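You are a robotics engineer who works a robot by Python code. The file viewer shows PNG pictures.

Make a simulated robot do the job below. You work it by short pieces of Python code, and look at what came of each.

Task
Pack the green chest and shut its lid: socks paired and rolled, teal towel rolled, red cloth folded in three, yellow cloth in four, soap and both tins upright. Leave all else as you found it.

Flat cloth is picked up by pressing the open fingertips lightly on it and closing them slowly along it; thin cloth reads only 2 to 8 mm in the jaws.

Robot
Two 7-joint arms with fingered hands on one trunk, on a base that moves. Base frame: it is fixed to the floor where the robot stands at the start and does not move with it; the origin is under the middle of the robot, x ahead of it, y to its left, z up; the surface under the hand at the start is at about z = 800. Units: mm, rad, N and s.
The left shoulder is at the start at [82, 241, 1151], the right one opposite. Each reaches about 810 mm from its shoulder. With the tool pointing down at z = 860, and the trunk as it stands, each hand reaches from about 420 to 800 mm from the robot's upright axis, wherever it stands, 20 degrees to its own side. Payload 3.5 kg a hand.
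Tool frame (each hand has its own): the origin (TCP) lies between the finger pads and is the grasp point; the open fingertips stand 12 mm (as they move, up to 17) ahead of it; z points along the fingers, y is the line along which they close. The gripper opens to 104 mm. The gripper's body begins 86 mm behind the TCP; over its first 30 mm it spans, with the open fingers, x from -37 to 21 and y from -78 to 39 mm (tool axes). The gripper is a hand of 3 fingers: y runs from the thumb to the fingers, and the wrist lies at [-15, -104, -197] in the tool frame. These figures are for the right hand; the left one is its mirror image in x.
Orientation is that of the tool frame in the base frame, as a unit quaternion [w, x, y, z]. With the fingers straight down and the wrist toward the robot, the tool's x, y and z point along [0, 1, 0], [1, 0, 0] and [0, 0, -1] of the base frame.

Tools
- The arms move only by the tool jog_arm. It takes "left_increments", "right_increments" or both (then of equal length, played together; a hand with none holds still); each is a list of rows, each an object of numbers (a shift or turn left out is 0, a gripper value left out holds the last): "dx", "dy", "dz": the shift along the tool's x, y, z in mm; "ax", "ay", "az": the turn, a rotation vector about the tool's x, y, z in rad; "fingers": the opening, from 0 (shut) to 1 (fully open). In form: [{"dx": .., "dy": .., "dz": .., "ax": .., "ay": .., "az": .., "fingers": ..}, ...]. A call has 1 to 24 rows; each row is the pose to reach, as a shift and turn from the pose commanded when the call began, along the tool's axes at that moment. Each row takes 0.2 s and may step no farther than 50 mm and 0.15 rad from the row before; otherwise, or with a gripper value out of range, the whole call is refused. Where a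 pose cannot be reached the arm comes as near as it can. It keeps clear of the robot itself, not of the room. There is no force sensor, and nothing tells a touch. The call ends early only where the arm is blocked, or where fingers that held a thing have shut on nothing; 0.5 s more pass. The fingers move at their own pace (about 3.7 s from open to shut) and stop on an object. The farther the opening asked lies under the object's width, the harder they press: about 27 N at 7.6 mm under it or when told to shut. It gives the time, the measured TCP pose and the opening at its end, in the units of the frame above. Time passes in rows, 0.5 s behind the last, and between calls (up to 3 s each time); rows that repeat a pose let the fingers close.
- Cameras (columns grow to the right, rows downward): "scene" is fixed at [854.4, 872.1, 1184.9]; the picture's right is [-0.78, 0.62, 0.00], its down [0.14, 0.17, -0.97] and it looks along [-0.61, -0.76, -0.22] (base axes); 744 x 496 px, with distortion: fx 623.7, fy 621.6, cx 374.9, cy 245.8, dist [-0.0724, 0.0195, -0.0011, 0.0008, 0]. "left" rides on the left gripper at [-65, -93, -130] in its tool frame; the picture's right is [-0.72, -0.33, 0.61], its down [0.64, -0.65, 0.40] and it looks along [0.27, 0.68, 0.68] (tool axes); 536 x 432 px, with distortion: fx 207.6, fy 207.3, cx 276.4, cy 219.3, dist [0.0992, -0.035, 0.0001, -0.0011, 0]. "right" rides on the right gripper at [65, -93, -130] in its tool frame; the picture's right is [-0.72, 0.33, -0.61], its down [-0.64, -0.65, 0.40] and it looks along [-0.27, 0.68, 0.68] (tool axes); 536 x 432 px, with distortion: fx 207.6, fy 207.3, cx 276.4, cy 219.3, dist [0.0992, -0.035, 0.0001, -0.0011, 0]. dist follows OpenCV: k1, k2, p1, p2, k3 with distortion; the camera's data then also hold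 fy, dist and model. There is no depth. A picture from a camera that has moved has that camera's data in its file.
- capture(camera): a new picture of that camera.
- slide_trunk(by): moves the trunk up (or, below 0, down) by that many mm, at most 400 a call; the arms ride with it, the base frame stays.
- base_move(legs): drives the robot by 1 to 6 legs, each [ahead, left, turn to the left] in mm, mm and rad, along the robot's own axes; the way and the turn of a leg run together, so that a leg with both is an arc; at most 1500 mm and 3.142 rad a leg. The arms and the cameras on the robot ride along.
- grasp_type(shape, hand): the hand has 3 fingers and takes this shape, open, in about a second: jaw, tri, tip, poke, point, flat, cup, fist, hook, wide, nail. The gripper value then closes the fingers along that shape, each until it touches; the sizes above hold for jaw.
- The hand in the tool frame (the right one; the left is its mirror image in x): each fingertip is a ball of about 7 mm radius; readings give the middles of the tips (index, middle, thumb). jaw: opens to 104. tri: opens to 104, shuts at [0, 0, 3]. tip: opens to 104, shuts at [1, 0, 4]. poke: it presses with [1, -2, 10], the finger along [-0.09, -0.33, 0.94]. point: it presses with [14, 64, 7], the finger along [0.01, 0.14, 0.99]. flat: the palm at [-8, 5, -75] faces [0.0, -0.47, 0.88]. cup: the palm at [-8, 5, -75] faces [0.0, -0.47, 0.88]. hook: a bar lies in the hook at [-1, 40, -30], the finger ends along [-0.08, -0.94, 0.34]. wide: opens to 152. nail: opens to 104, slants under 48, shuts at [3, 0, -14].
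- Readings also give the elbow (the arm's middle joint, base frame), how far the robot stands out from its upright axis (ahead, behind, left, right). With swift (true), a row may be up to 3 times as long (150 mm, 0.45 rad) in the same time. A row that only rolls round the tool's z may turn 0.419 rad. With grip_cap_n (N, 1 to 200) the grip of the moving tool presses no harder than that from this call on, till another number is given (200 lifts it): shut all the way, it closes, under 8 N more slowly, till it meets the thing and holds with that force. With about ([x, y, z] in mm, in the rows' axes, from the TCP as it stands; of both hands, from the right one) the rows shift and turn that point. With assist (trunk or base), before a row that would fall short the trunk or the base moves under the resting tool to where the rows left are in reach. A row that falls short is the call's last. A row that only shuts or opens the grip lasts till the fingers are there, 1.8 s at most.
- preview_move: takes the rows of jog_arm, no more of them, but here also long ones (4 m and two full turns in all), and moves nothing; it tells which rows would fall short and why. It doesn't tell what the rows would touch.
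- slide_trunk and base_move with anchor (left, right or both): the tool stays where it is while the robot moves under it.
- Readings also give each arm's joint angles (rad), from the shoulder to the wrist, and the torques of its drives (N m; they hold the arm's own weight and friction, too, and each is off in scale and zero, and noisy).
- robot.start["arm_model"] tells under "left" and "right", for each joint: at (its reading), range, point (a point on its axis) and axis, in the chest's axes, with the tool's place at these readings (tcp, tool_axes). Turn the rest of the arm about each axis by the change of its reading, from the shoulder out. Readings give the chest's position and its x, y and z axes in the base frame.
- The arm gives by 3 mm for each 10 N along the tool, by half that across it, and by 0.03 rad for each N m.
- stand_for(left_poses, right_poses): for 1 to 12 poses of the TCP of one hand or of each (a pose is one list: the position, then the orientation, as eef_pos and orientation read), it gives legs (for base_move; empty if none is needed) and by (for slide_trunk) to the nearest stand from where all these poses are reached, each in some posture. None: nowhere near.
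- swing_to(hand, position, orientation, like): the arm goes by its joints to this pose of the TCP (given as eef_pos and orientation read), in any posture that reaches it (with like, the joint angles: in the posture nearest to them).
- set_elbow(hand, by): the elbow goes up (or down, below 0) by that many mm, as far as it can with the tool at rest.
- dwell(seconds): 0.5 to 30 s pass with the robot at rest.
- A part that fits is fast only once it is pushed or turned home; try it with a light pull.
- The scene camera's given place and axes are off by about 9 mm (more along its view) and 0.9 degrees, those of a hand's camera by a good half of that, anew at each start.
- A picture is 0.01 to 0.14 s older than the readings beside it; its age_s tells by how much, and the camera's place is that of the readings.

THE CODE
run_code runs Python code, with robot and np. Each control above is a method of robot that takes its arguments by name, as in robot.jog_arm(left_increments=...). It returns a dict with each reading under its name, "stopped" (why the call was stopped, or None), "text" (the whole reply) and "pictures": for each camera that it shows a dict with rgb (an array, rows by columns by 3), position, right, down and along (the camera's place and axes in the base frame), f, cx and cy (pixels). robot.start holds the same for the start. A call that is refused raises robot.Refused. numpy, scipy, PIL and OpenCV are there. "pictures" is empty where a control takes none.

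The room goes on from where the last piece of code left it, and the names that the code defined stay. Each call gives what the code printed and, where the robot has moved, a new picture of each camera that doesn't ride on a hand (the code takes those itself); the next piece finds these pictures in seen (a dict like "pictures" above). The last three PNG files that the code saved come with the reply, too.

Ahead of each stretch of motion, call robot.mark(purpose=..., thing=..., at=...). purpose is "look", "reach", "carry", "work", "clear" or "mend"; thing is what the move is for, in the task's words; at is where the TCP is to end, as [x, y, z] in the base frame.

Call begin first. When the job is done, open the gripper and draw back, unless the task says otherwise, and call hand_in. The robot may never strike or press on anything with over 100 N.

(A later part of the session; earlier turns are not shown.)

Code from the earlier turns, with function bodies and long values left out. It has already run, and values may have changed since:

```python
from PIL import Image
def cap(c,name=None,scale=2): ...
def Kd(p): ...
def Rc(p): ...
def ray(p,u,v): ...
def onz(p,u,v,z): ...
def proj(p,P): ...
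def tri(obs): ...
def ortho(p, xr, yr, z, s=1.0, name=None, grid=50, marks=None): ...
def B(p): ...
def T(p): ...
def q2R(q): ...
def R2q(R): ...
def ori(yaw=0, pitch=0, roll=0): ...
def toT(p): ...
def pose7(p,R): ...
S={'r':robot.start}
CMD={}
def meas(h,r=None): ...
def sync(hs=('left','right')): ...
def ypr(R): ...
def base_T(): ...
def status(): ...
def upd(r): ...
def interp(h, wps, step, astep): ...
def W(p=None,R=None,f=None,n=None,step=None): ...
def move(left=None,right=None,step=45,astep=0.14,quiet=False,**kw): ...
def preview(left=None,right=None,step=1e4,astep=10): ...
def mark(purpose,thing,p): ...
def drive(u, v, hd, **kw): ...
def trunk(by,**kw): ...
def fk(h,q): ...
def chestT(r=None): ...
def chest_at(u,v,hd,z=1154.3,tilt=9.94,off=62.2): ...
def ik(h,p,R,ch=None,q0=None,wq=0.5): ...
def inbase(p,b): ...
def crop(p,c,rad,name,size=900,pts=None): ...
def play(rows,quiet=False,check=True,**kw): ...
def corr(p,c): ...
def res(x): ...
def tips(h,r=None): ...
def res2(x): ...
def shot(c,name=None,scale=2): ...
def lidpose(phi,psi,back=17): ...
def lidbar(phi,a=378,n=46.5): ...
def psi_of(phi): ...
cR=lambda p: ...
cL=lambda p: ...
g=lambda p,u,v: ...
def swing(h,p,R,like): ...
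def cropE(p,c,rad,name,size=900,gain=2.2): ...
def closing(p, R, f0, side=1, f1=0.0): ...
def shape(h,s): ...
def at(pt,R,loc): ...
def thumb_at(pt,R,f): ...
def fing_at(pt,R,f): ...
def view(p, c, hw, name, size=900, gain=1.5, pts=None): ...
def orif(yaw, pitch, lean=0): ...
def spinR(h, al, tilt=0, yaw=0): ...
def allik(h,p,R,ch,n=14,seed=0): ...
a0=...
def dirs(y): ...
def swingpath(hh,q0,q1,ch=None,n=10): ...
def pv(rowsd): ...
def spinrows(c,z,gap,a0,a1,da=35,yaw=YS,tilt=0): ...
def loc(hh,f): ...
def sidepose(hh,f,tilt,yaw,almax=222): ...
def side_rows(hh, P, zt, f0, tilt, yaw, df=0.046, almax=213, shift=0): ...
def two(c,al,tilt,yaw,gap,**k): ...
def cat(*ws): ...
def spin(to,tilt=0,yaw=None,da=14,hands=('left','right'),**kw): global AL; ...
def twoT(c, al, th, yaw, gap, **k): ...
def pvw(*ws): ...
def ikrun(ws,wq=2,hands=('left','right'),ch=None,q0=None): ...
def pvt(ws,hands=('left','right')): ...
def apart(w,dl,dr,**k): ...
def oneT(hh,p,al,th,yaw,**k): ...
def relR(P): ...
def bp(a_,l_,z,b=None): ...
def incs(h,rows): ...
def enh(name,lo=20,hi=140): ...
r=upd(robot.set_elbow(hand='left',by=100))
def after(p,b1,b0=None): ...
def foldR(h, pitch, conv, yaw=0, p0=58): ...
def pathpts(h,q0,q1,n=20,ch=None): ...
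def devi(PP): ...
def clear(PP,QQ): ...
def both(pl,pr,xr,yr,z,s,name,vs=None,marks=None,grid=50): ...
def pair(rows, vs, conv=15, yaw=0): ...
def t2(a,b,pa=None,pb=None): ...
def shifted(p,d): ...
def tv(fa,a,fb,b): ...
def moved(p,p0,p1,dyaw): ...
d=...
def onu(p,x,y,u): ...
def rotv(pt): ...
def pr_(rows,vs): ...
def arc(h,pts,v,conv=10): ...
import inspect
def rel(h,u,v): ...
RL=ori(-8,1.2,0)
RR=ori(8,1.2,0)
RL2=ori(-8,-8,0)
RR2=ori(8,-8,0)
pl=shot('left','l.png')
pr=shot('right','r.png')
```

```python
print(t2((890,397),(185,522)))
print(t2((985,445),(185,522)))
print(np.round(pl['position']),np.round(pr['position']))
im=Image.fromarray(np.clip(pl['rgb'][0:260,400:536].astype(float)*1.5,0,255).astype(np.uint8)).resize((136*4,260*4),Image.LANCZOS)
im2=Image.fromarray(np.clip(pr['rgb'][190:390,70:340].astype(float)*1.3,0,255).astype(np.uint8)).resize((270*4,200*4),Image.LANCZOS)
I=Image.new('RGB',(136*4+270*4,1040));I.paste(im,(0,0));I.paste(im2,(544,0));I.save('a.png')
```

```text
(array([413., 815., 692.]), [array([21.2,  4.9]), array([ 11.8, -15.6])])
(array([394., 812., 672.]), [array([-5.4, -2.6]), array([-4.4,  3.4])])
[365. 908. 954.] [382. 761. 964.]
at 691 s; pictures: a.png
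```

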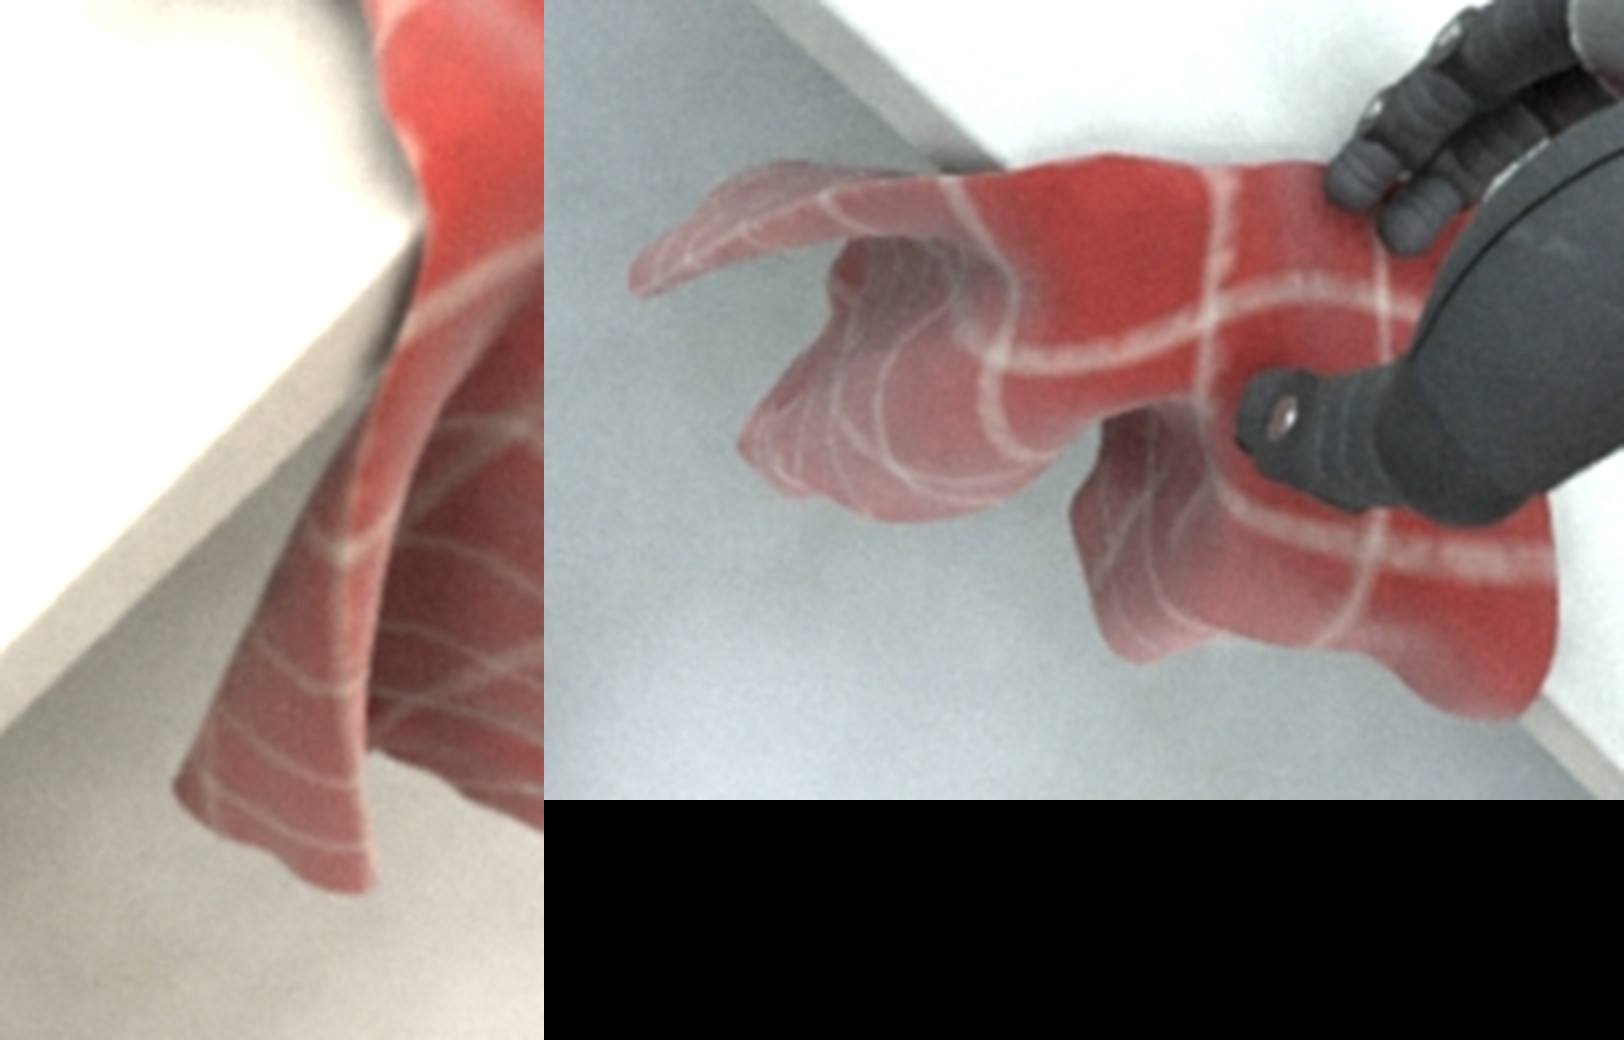

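```python
mark('mend','red cloth',[620,650,814])
move(left=[W([470,950,900],RL2,n=8)],right=[W([475,704,813.8],RR2,n=1),W([620,650,813.8],RR2,n=7)])
print(tips('right').round(1))
pl=shot('left','l.png'); pr=shot('right','r.png')
both(pl,pr,(340,760),(480,1000),803,1.5,'c.png')
```

```text
t 693.5 stopped None base [-33.9 860.6  -0.1] chest [  29.  863. 1159.] trunk [-252.0, 502.0]
  left [468.9 951.5 899.3] [-8.  -7.8 -0. ] w 40.2 err [-1.1  1.5 -0.7] elb [ 316. 1244. 1124.] q [ 1.63  0.58 -1.6   1.96  0.96 -1.38  1.3 ]
  right [619.8 650.3 816. ] [ 7.9 -7.8  0.1] w 40.6 err [-0.2  0.3  2.2] elb [ 307.  488. 1074.] q [ 1.42  0.56 -1.46  1.18  1.07 -0.98  0.59]
[[644.4 659.3 808.4]
 [647.2 643.9 808.4]
 [592.1 646.3 816.9]]
at 694 s; pictures: scene, l.png, r.png, c.png
```

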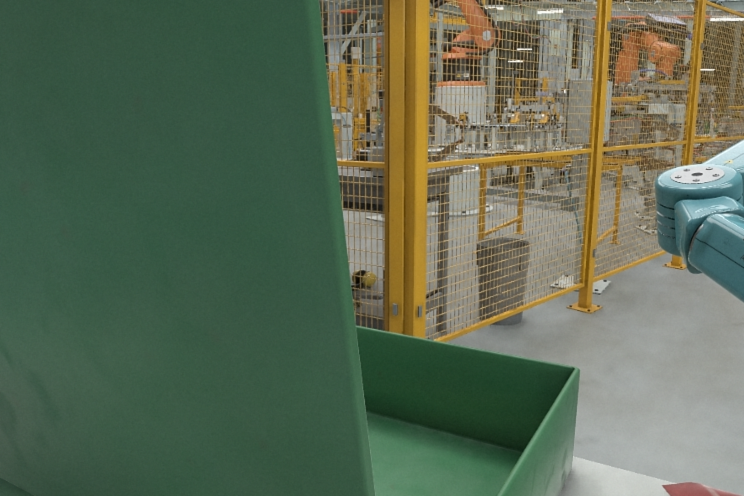

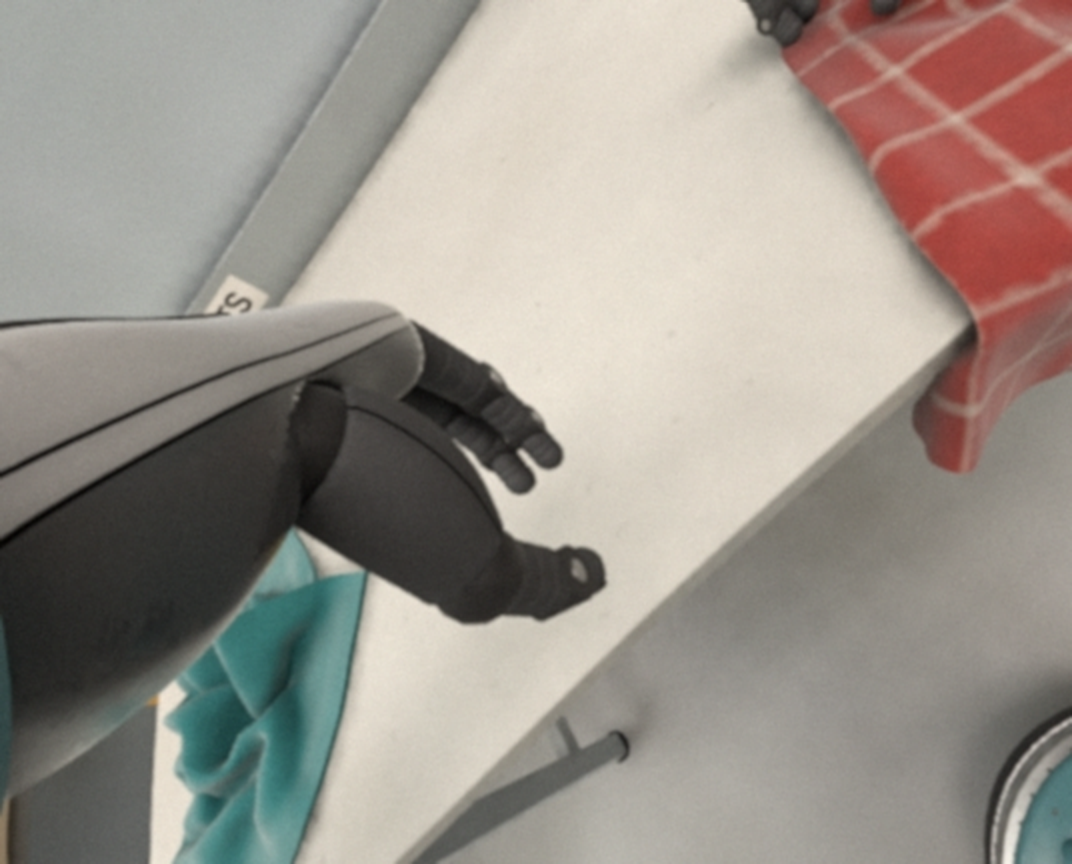

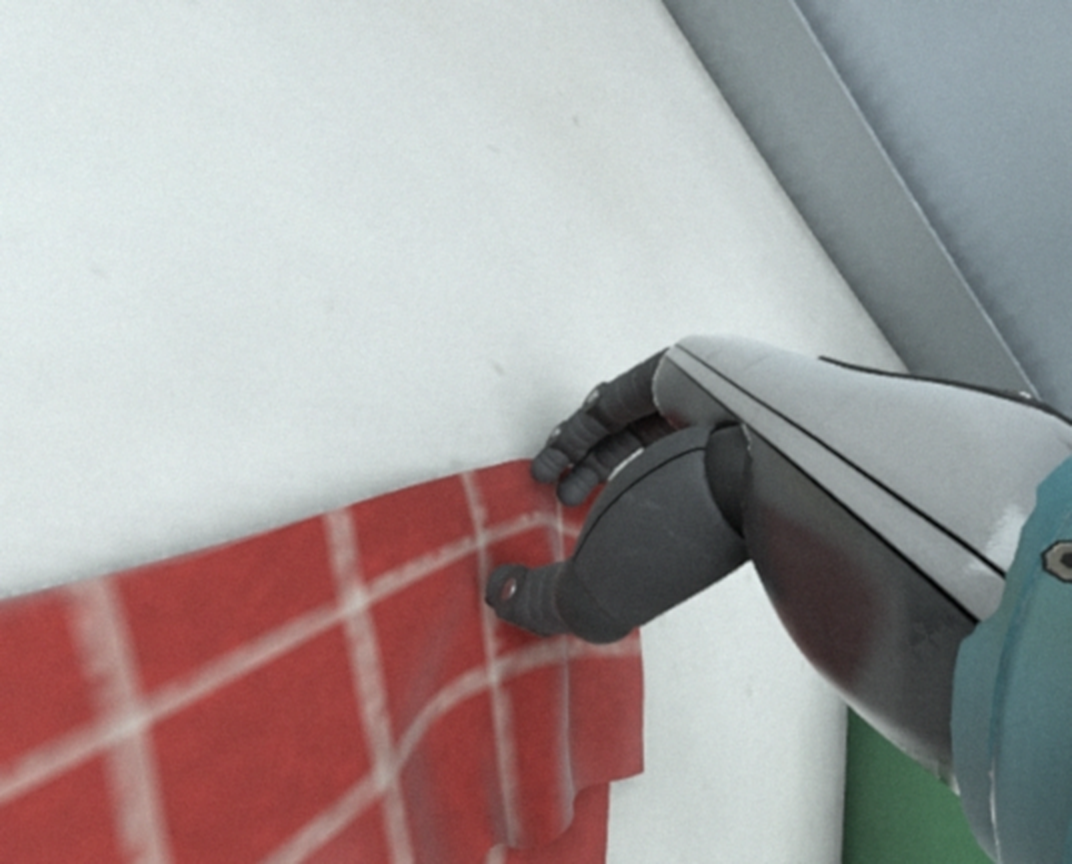

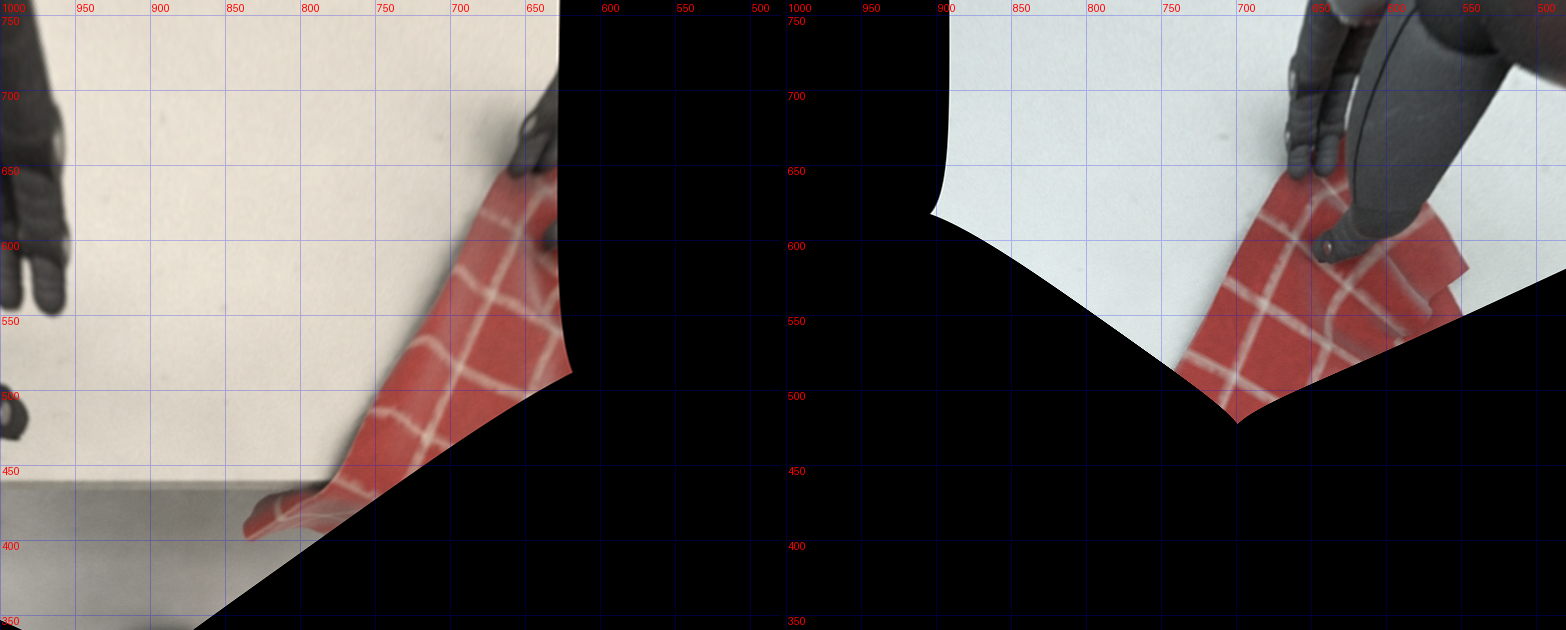

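```python
mark('mend','red cloth',[698,600,814])
print(pvt([{'right':W([698,590,814],RR2)}],('right',)))
move(left=[W([460,860,880],RL2,n=5)],right=[W([698,590,814],RR2,n=5)])
print(tips('right').round(1))
pl=shot('left','l.png'); pr=shot('right')
both(pl,pr,(340,800),(430,950),803,1.5,'c.png')
```

```text
right hand would fall short: row 1 (row 1: the arm is stretched; short by 13.0 mm and 0.0 rad; the last pose i
PREVIEW (N=5,k=1): right hand would fall short: row 5 (row 5: the arm is stretched; short by 13.0 mm and 0.0 rad; the last pose is in reach with the trunk moved by -150.0 mm; with assist the robot looks for a place from which the rows are in reach)
left fingertips at the last pose, as now bent (base frame): [[168.0, 966.0, 872.0], [165.0, 982.0, 872.0], [115.0, 961.0, 880.0]]
right fingertips at the last pose, as now bent (base frame): [[478.0, 810.0, 805.0], [485.0, 794.0, 805.0], [432.0, 779.0, 814.0]]
Traceback (most recent call last):
  File "code275", line 3, in <module>
    move(left=[W([460,860,880],RL2,n=5)],right=[W([698,590,814],RR2,n=5)])
    ~~~~^^^^^^^^^^^^^^^^^^^^^^^^^^^^^^^^^^^^^^^^^^^^^^^^^^^^^^^^^^^^^^^^^^
  File "code4", line 69, in move
    return play(rows,quiet,**kw)
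  File "code17", line 12, in play
    print('PREVIEW (N=%d,k=%d):'%(N,k),t);raise RuntimeError('would fall short')
                                          ^^^^^^^^^^^^^^^^^^^^^^^^^^^^^^^^^^^^^^
RuntimeError: would fall short
at 694 s; pictures: scene
```

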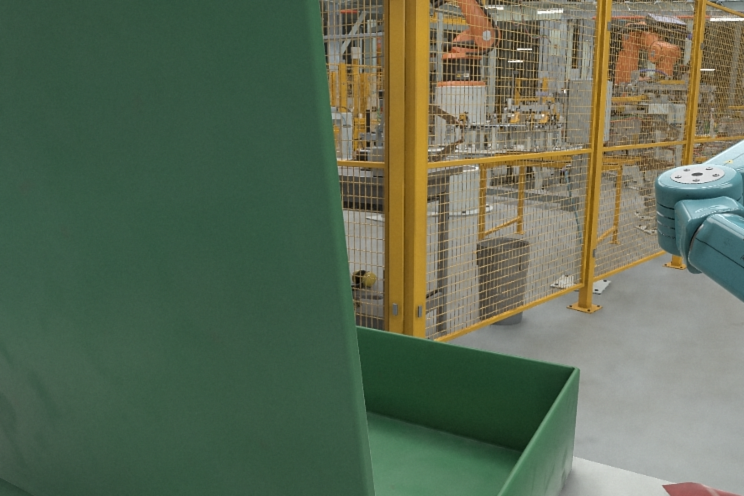

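```python
drive(15,850,0)
p=meas('right')[0]
move(left=[W([460,860,880],RL2,n=3)],right=[W([702,595,814],RR2,n=3)])
print(tips('right').round(1))
pl=shot('left','l.png'); pr=shot('right')
both(pl,pr,(340,800),(430,950),803,1.5,'c.png')
```

```text
t 695.7 stopped None base [ 16.3 852.5   0.2] chest [  79.  853. 1159.] trunk [-253.0, 501.0]
  left [518.9 941.6 899.7] [-7.9 -7.8 -0. ] w 40.2 err [0. 0. 0.] elb [ 365. 1234. 1125.] q [ 1.63  0.58 -1.59  1.96  0.96 -1.38  1.3 ]
  right [670.2 641.  815.5] [ 7.9 -7.8  0.1] w 40.6 err [0. 0. 0.] elb [ 357.  478. 1074.] q [ 1.42  0.56 -1.46  1.18  1.06 -0.98  0.59]
t 697.0 stopped None base [ 16.6 852.5   0.2] chest [  79.  853. 1158.] trunk [-253.0, 501.0]
  left [460.  860.  880.6] [-7.9 -7.8 -0. ] w 40.2 err [0.  0.  0.6] elb [ 390. 1165. 1105.] q [ 1.58  0.33 -1.63  2.01  0.87 -1.53  1.57]
  right [702.5 595.4 816.1] [ 8.  -7.5  0.2] w 39.0 err [0.5 0.4 2.1] elb [ 364.  490. 1074.] q [ 1.43  0.51 -1.4   0.91  1.19 -0.92  0.32]
[[727.1 604.5 808.5]
 [730.2 588.1 808.7]
 [674.8 591.4 816.9]]
at 698 s; pictures: scene, l.png, c.png
```

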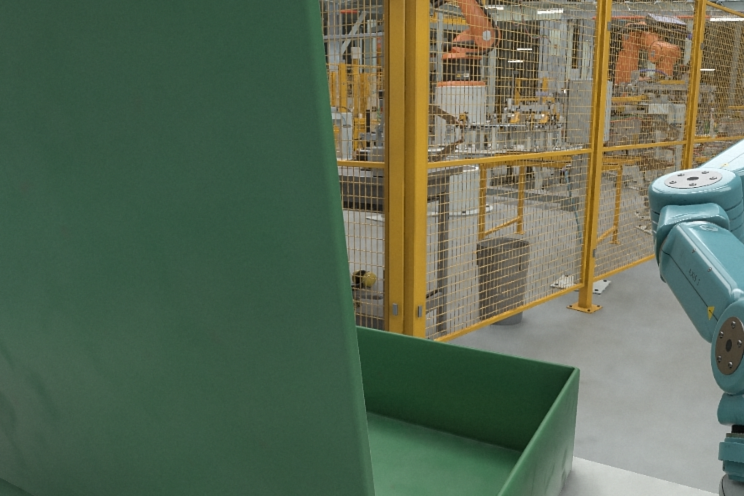

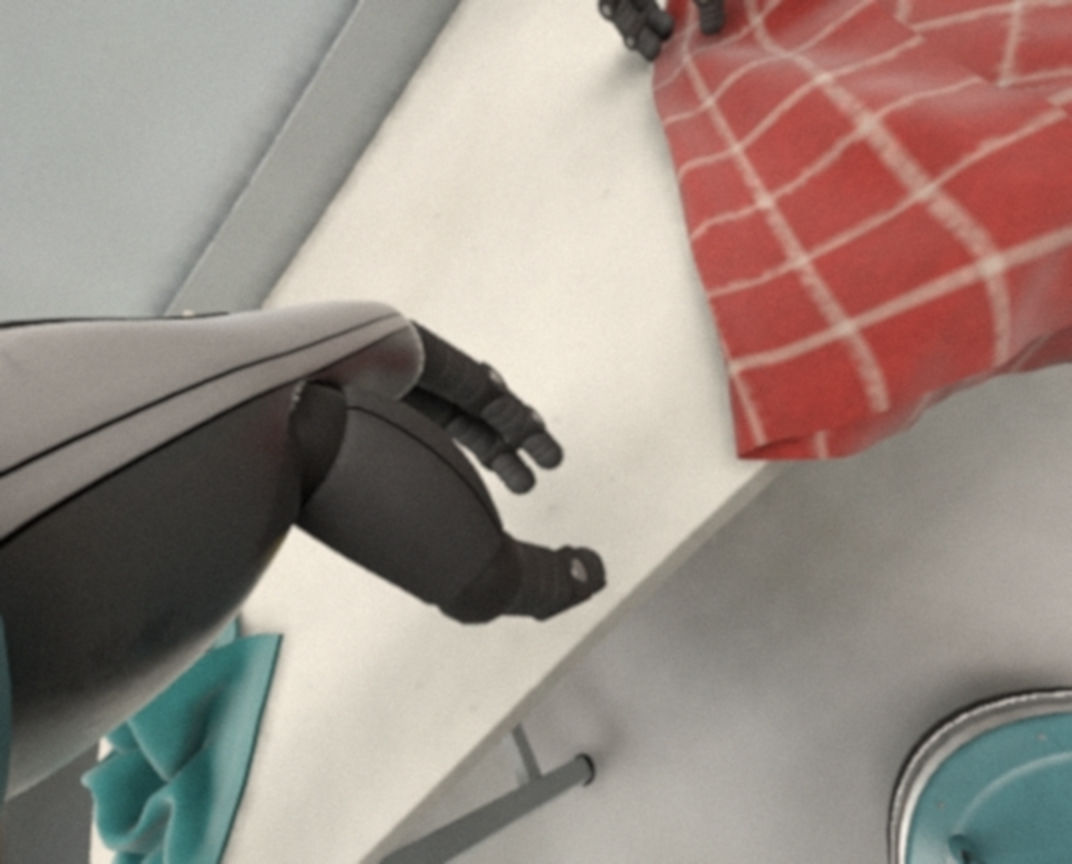

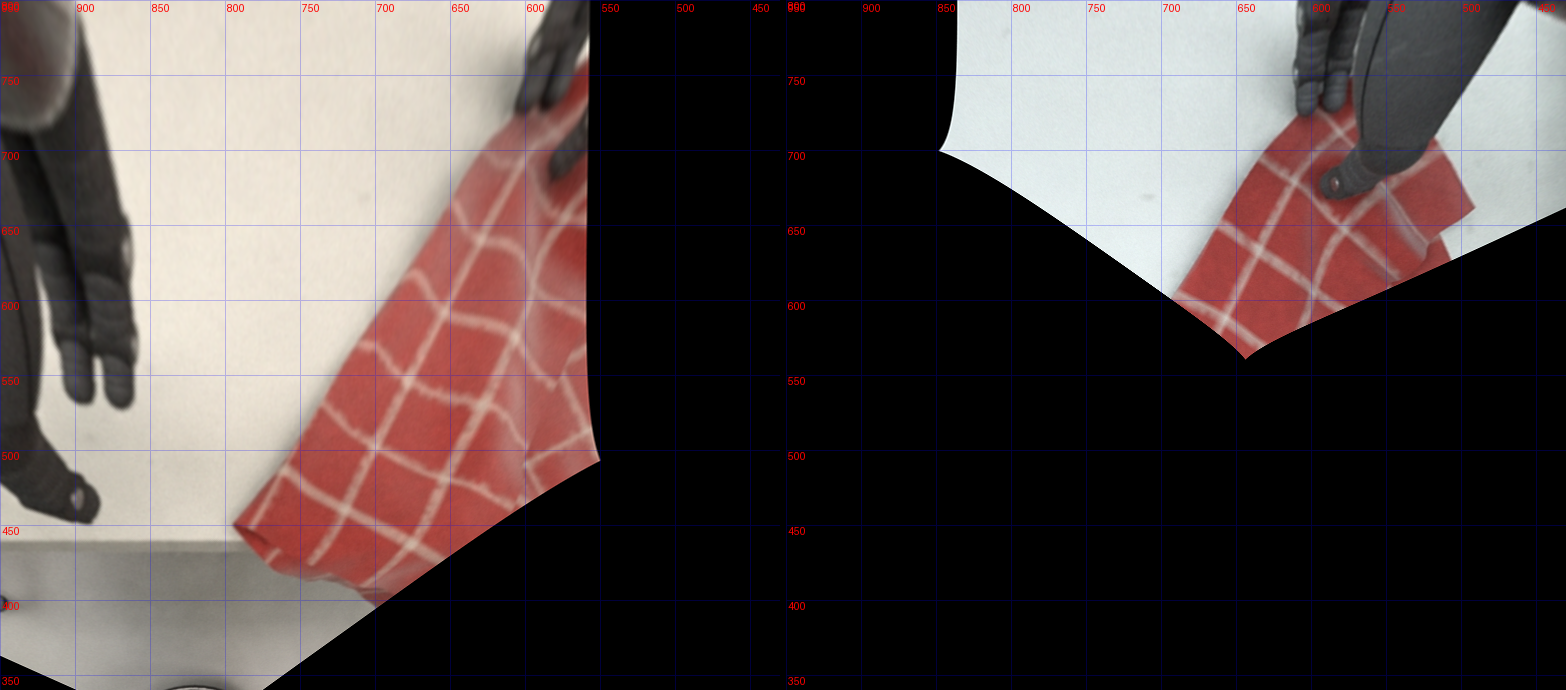

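```python
def pinW(P,yaw,z,**k):
    a=np.radians(yaw);return W([P[0]-26*np.cos(a),P[1]-26*np.sin(a),z],ori(yaw,-8,0),**k)
mark('mend','red cloth',[692,985,814.5])
move(left=[pinW((472,756),10,835,n=3),pinW((472,756),10,814.5,n=2)])
P0=np.array([728.5,596.5]);d=np.array([472,756])-P0;r=np.linalg.norm(d);a0=np.degrees(np.arctan2(d[1],d[0]));print(r,a0)
L=[];Rr=[]
for t in np.linspace(0,1,13)[1:]:
    P=P0+np.array([0,80])*t;a=np.radians(a0+(92-a0)*t)
    L.append(pinW(P+r*np.array([np.cos(a),np.sin(a)]),10-25*t,814.5,n=1));Rr.append(pinW(P,8-16*t,814,n=1))
move(left=L,right=Rr)
pl=shot('left','l.png'); pr=shot('right','r.png')
both(pl,pr,(400,820),(540,1080),803,1.5,'c.png')
```

```text
STOPPED stopped in row 3 (right hand): the held thing left the tool; the commanded pose is now the measured one ['left']
t 699.3 stopped stopped in row 3 (right hand): the held thing left the tool; the commanded pose is now the measured one base [ 16.6 852.5   0.2] chest [  79.  853. 1158.] trunk [-252.0, 502.0]
  left [447.2 757.1 837.5] [ 9.2 -8.2  0.1] w 40.2 err [ 0.8  5.6 23. ] elb [ 384. 1038. 1069.] q [ 1.46 -0.09 -1.66  1.61  0.81 -1.68  1.87]
  right [702.4 595.  816.3] [ 7.9 -7.6 -0. ] w 40.6 err [ 0.4 -0.   2.3] elb [ 364.  490. 1075.] q [ 1.43  0.51 -1.4   0.91  1.19 -0.92  0.32]
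Traceback (most recent call last):
  File "code277", line 4, in <module>
    move(left=[pinW((472,756),10,835,n=3),pinW((472,756),10,814.5,n=2)])
    ~~~~^^^^^^^^^^^^^^^^^^^^^^^^^^^^^^^^^^^^^^^^^^^^^^^^^^^^^^^^^^^^^^^^
  File "code4", line 69, in move
    return play(rows,quiet,**kw)
  File "code17", line 21, in play
    print('STOPPED',r['stopped'],far);status();sync(list(rows));raise RuntimeError('stopped')
                                                                ^^^^^^^^^^^^^^^^^^^^^^^^^^^^^
RuntimeError: stopped
at 699 s; pictures: scene
```

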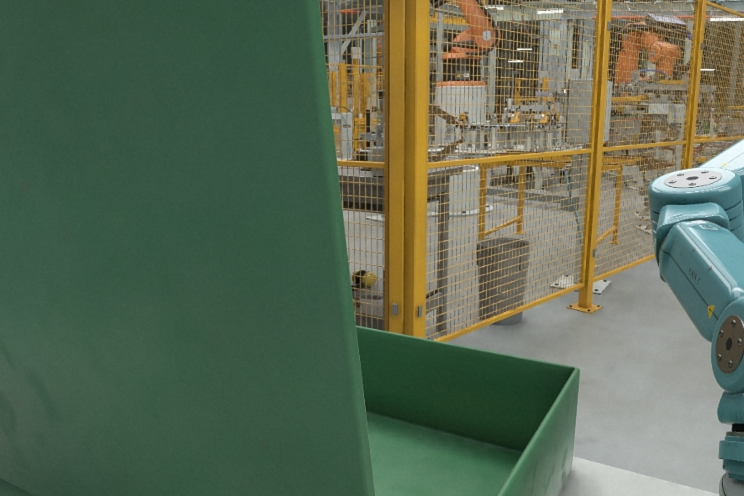

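```python
pl=shot('left'); pr=shot('right')
both(pl,pr,(340,800),(430,950),803,1.5,'c.png')
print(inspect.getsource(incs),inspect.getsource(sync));print(CMD['right'][0],CMD['left'][0]);print(S['r']['text'][:900])
```

```text
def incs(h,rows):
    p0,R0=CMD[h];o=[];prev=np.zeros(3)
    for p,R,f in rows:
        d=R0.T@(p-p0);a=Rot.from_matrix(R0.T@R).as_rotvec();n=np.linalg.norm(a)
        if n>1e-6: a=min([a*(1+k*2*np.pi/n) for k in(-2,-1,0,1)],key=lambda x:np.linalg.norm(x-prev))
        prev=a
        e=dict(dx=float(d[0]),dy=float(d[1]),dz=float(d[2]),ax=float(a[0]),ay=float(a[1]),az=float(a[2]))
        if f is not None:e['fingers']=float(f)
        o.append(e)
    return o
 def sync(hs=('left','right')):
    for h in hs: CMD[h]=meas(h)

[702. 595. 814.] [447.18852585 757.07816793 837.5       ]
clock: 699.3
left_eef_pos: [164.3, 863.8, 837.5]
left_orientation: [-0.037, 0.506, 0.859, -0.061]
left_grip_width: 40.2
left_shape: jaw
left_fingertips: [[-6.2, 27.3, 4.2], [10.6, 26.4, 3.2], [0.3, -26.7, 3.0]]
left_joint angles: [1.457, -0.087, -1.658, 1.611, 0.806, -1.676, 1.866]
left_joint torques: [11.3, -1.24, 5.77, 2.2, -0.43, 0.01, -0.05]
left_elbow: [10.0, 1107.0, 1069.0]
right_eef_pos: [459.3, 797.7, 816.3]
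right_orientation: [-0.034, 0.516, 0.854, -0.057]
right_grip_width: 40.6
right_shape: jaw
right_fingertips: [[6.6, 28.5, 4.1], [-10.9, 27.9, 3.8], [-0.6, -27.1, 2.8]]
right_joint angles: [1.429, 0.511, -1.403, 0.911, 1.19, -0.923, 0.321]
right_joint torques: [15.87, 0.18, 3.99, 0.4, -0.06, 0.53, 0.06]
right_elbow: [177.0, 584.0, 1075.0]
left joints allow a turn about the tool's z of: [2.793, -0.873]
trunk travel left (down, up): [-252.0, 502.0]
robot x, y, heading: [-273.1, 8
at 699 s; pictures: c.png
```

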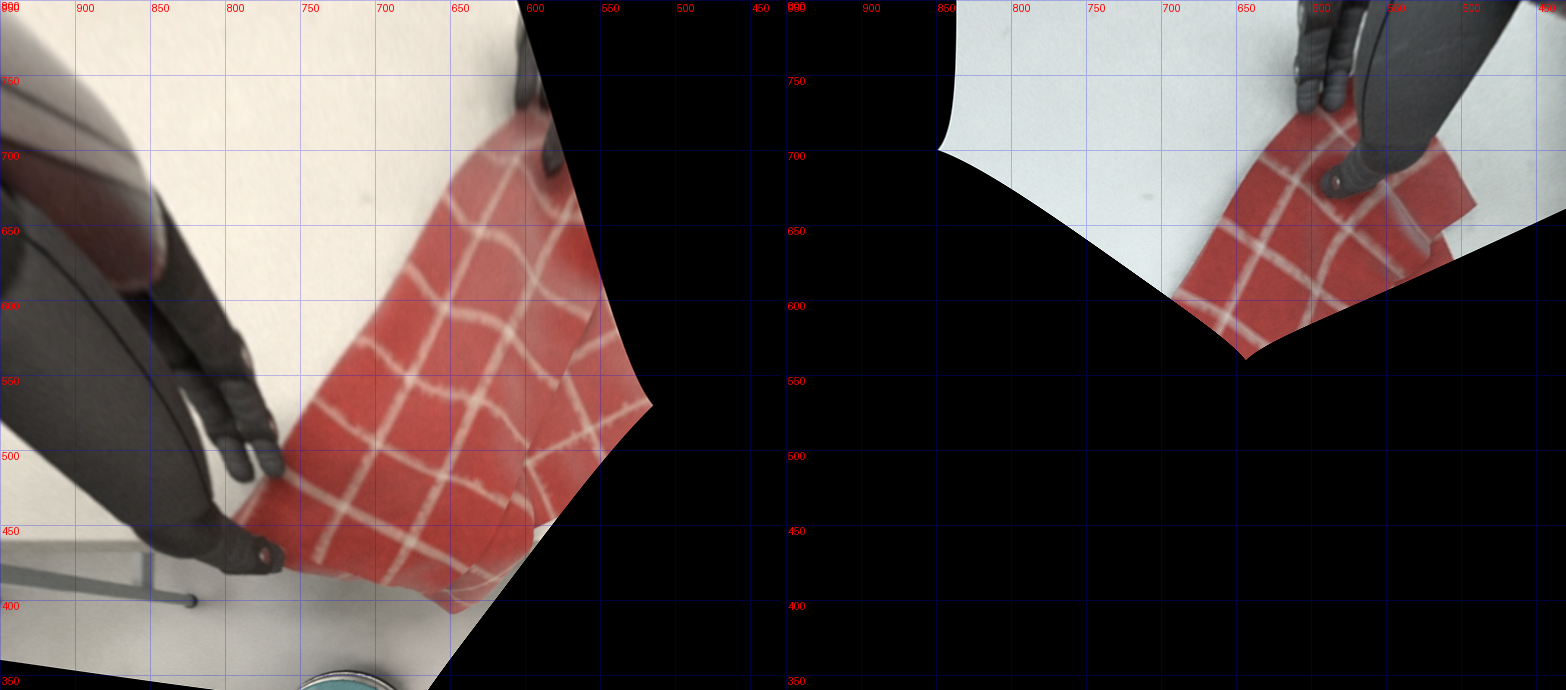

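```python
sync()
move(left=[pinW((472,756),10,814.8,n=2)],right=[W([702.4,595,814.6],RR2,n=2)])
P0=np.array([728.5,596.5]);d=np.array([472,756])-P0;r=np.linalg.norm(d);a0=np.degrees(np.arctan2(d[1],d[0]));print(r,a0)
L=[];Rr=[]
for t in np.linspace(0,1,13)[1:]:
    P=P0+np.array([0,80])*t;a=np.radians(a0+(92-a0)*t)
    L.append(pinW(P+r*np.array([np.cos(a),np.sin(a)]),10-25*t,814.8,n=1));Rr.append(pinW(P,8-16*t,814.6,n=1))
move(left=L,right=Rr)
pl=shot('left','l.png'); pr=shot('right','r.png')
both(pl,pr,(400,820),(540,1080),803,1.5,'c.png')
```

```text
t 700.1 stopped None base [ 16.6 852.5   0.2] chest [  79.  853. 1159.] trunk [-252.0, 502.0]
  left [446.2 751.5 816.1] [ 9.9 -8.1  0.1] w 40.2 err [-0.2 -0.   1.3] elb [ 375. 1032. 1046.] q [ 1.37 -0.11 -1.64  1.56  0.72 -1.68  1.84]
  right [703.3 595.4 815.7] [ 8.  -7.4 -0. ] w 39.4 err [0.9 0.4 1.1] elb [ 365.  490. 1075.] q [ 1.43  0.51 -1.4   0.9   1.19 -0.92  0.31]
302.04718174483935 148.12531407946847
t 703.1 stopped None base [ 16.6 852.5   0.2] chest [  79.  853. 1158.] trunk [-252.0, 502.0]
  left [692.8 986.  816.5] [-14.8  -7.7  -0.1] w 39.0 err [-0.1  0.9  1.7] elb [ 385. 1158. 1080.] q [ 1.48  0.31 -1.53  0.93  1.18 -0.92  0.46]
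  right [703.8 679.9 815.9] [-7.9 -7.4  0. ] w 39.4 err [ 1.1 -0.2  1.3] elb [ 383.  544. 1073.] q [ 1.44  0.32 -1.45  0.92  0.94 -1.06  0.86]
at 703 s; pictures: scene, l.png, r.png, c.png
```

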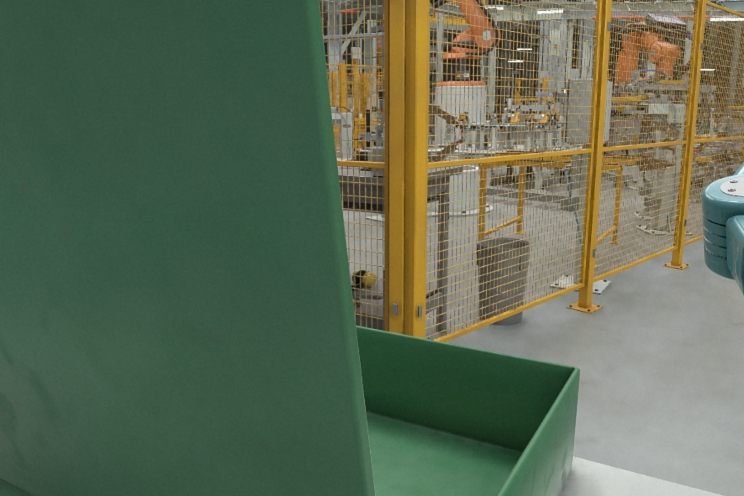

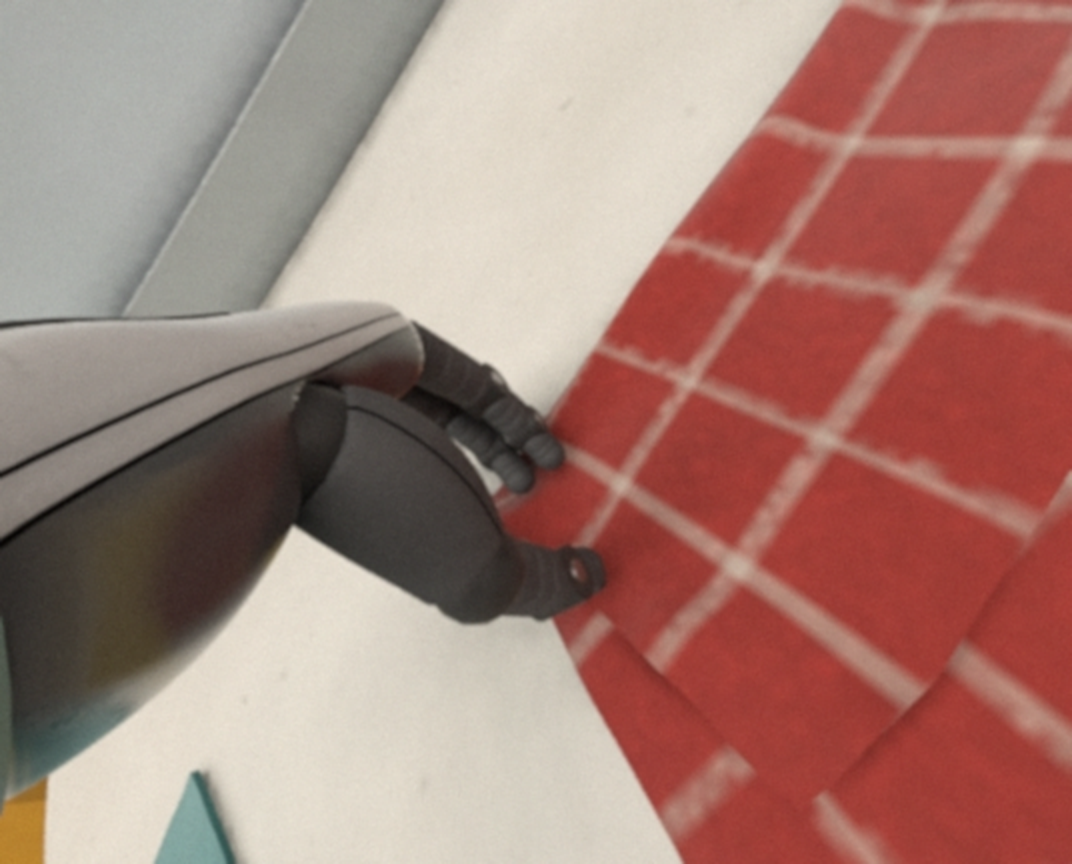

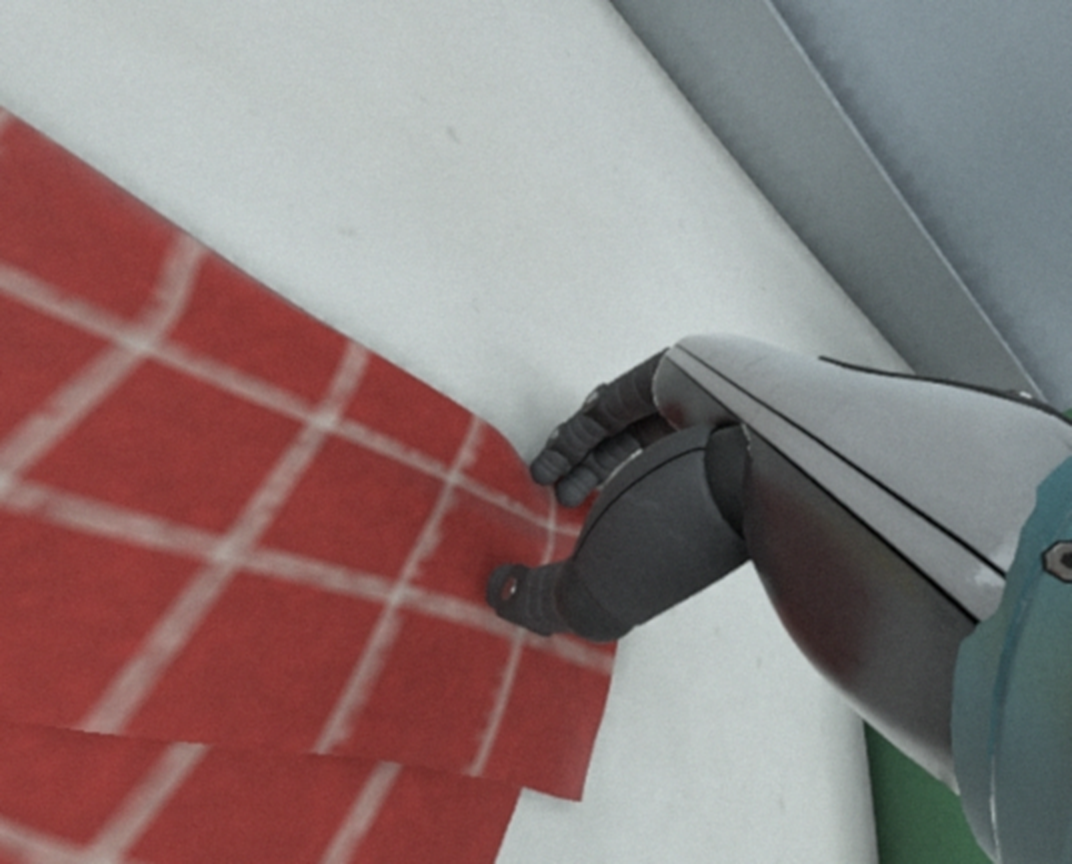

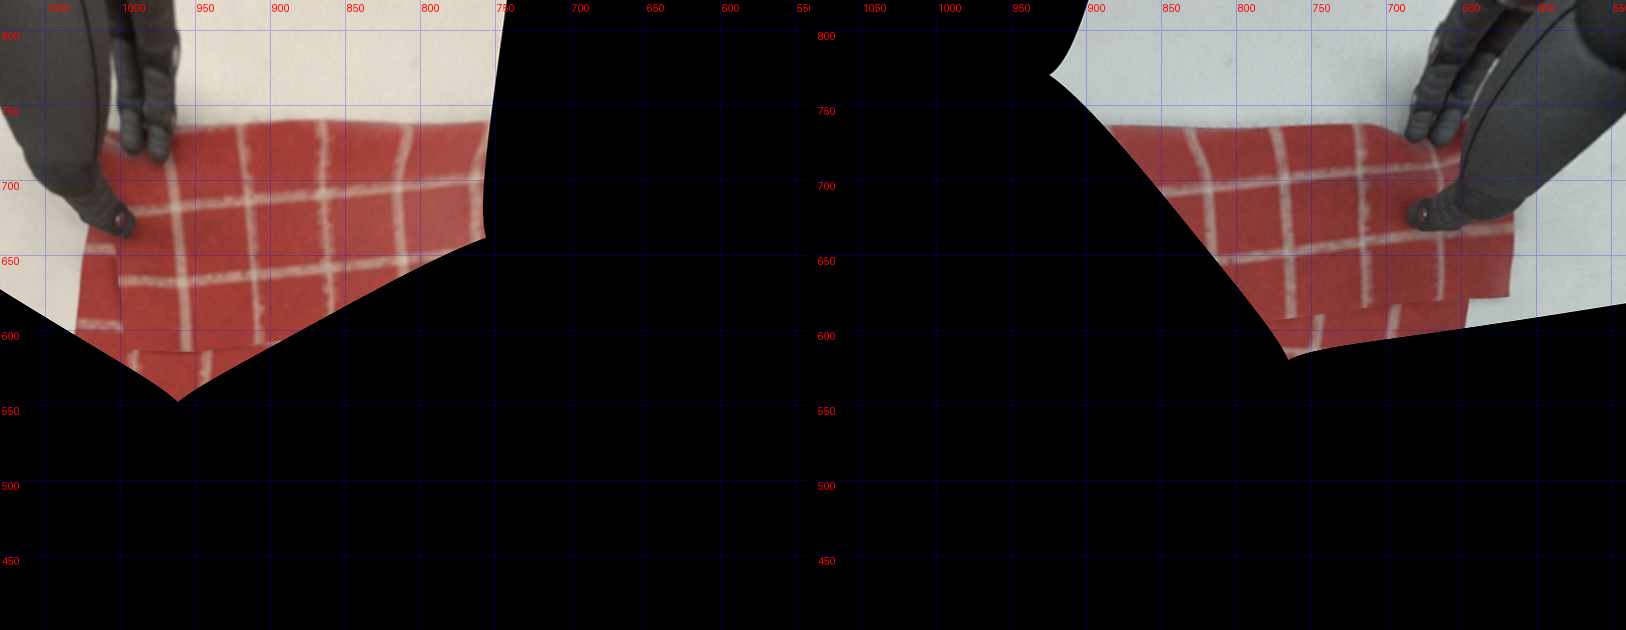

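```python
mark('reach','red cloth',[560,845,900])
move(left=[W([690,988,840],ori(-14,-8,0),n=1),W([560,1000,905],ori(-8,-4,0),n=4)],right=[W([702,680,840],ori(-7,-8,0),n=1),W([570,690,905],ori(8,-4,0),n=4)])
pl=shot('left','l.png'); pr=shot('right','r.png')
both(pl,pr,(400,820),(560,1100),803,1.5,'c.png')
```

```text
t 704.8 stopped None base [ 16.6 852.5   0.2] chest [  79.  853. 1158.] trunk [-252.0, 502.0]
  left [ 560.4 1000.9  905. ] [-7.7 -3.9  0.1] w 40.2 err [ 0.4  0.9 -0. ] elb [ 341. 1274. 1125.] q [ 1.62  0.73 -1.57  1.91  0.94 -1.26  1.14]
  right [570.3 690.  904.3] [ 7.8 -3.9  0.2] w 40.2 err [ 0.3  0.  -0.7] elb [ 333.  425. 1107.] q [ 1.52  0.76 -1.45  1.88  0.92 -1.27  1.04]
at 705 s; pictures: scene, l.png, r.png, c.png
```

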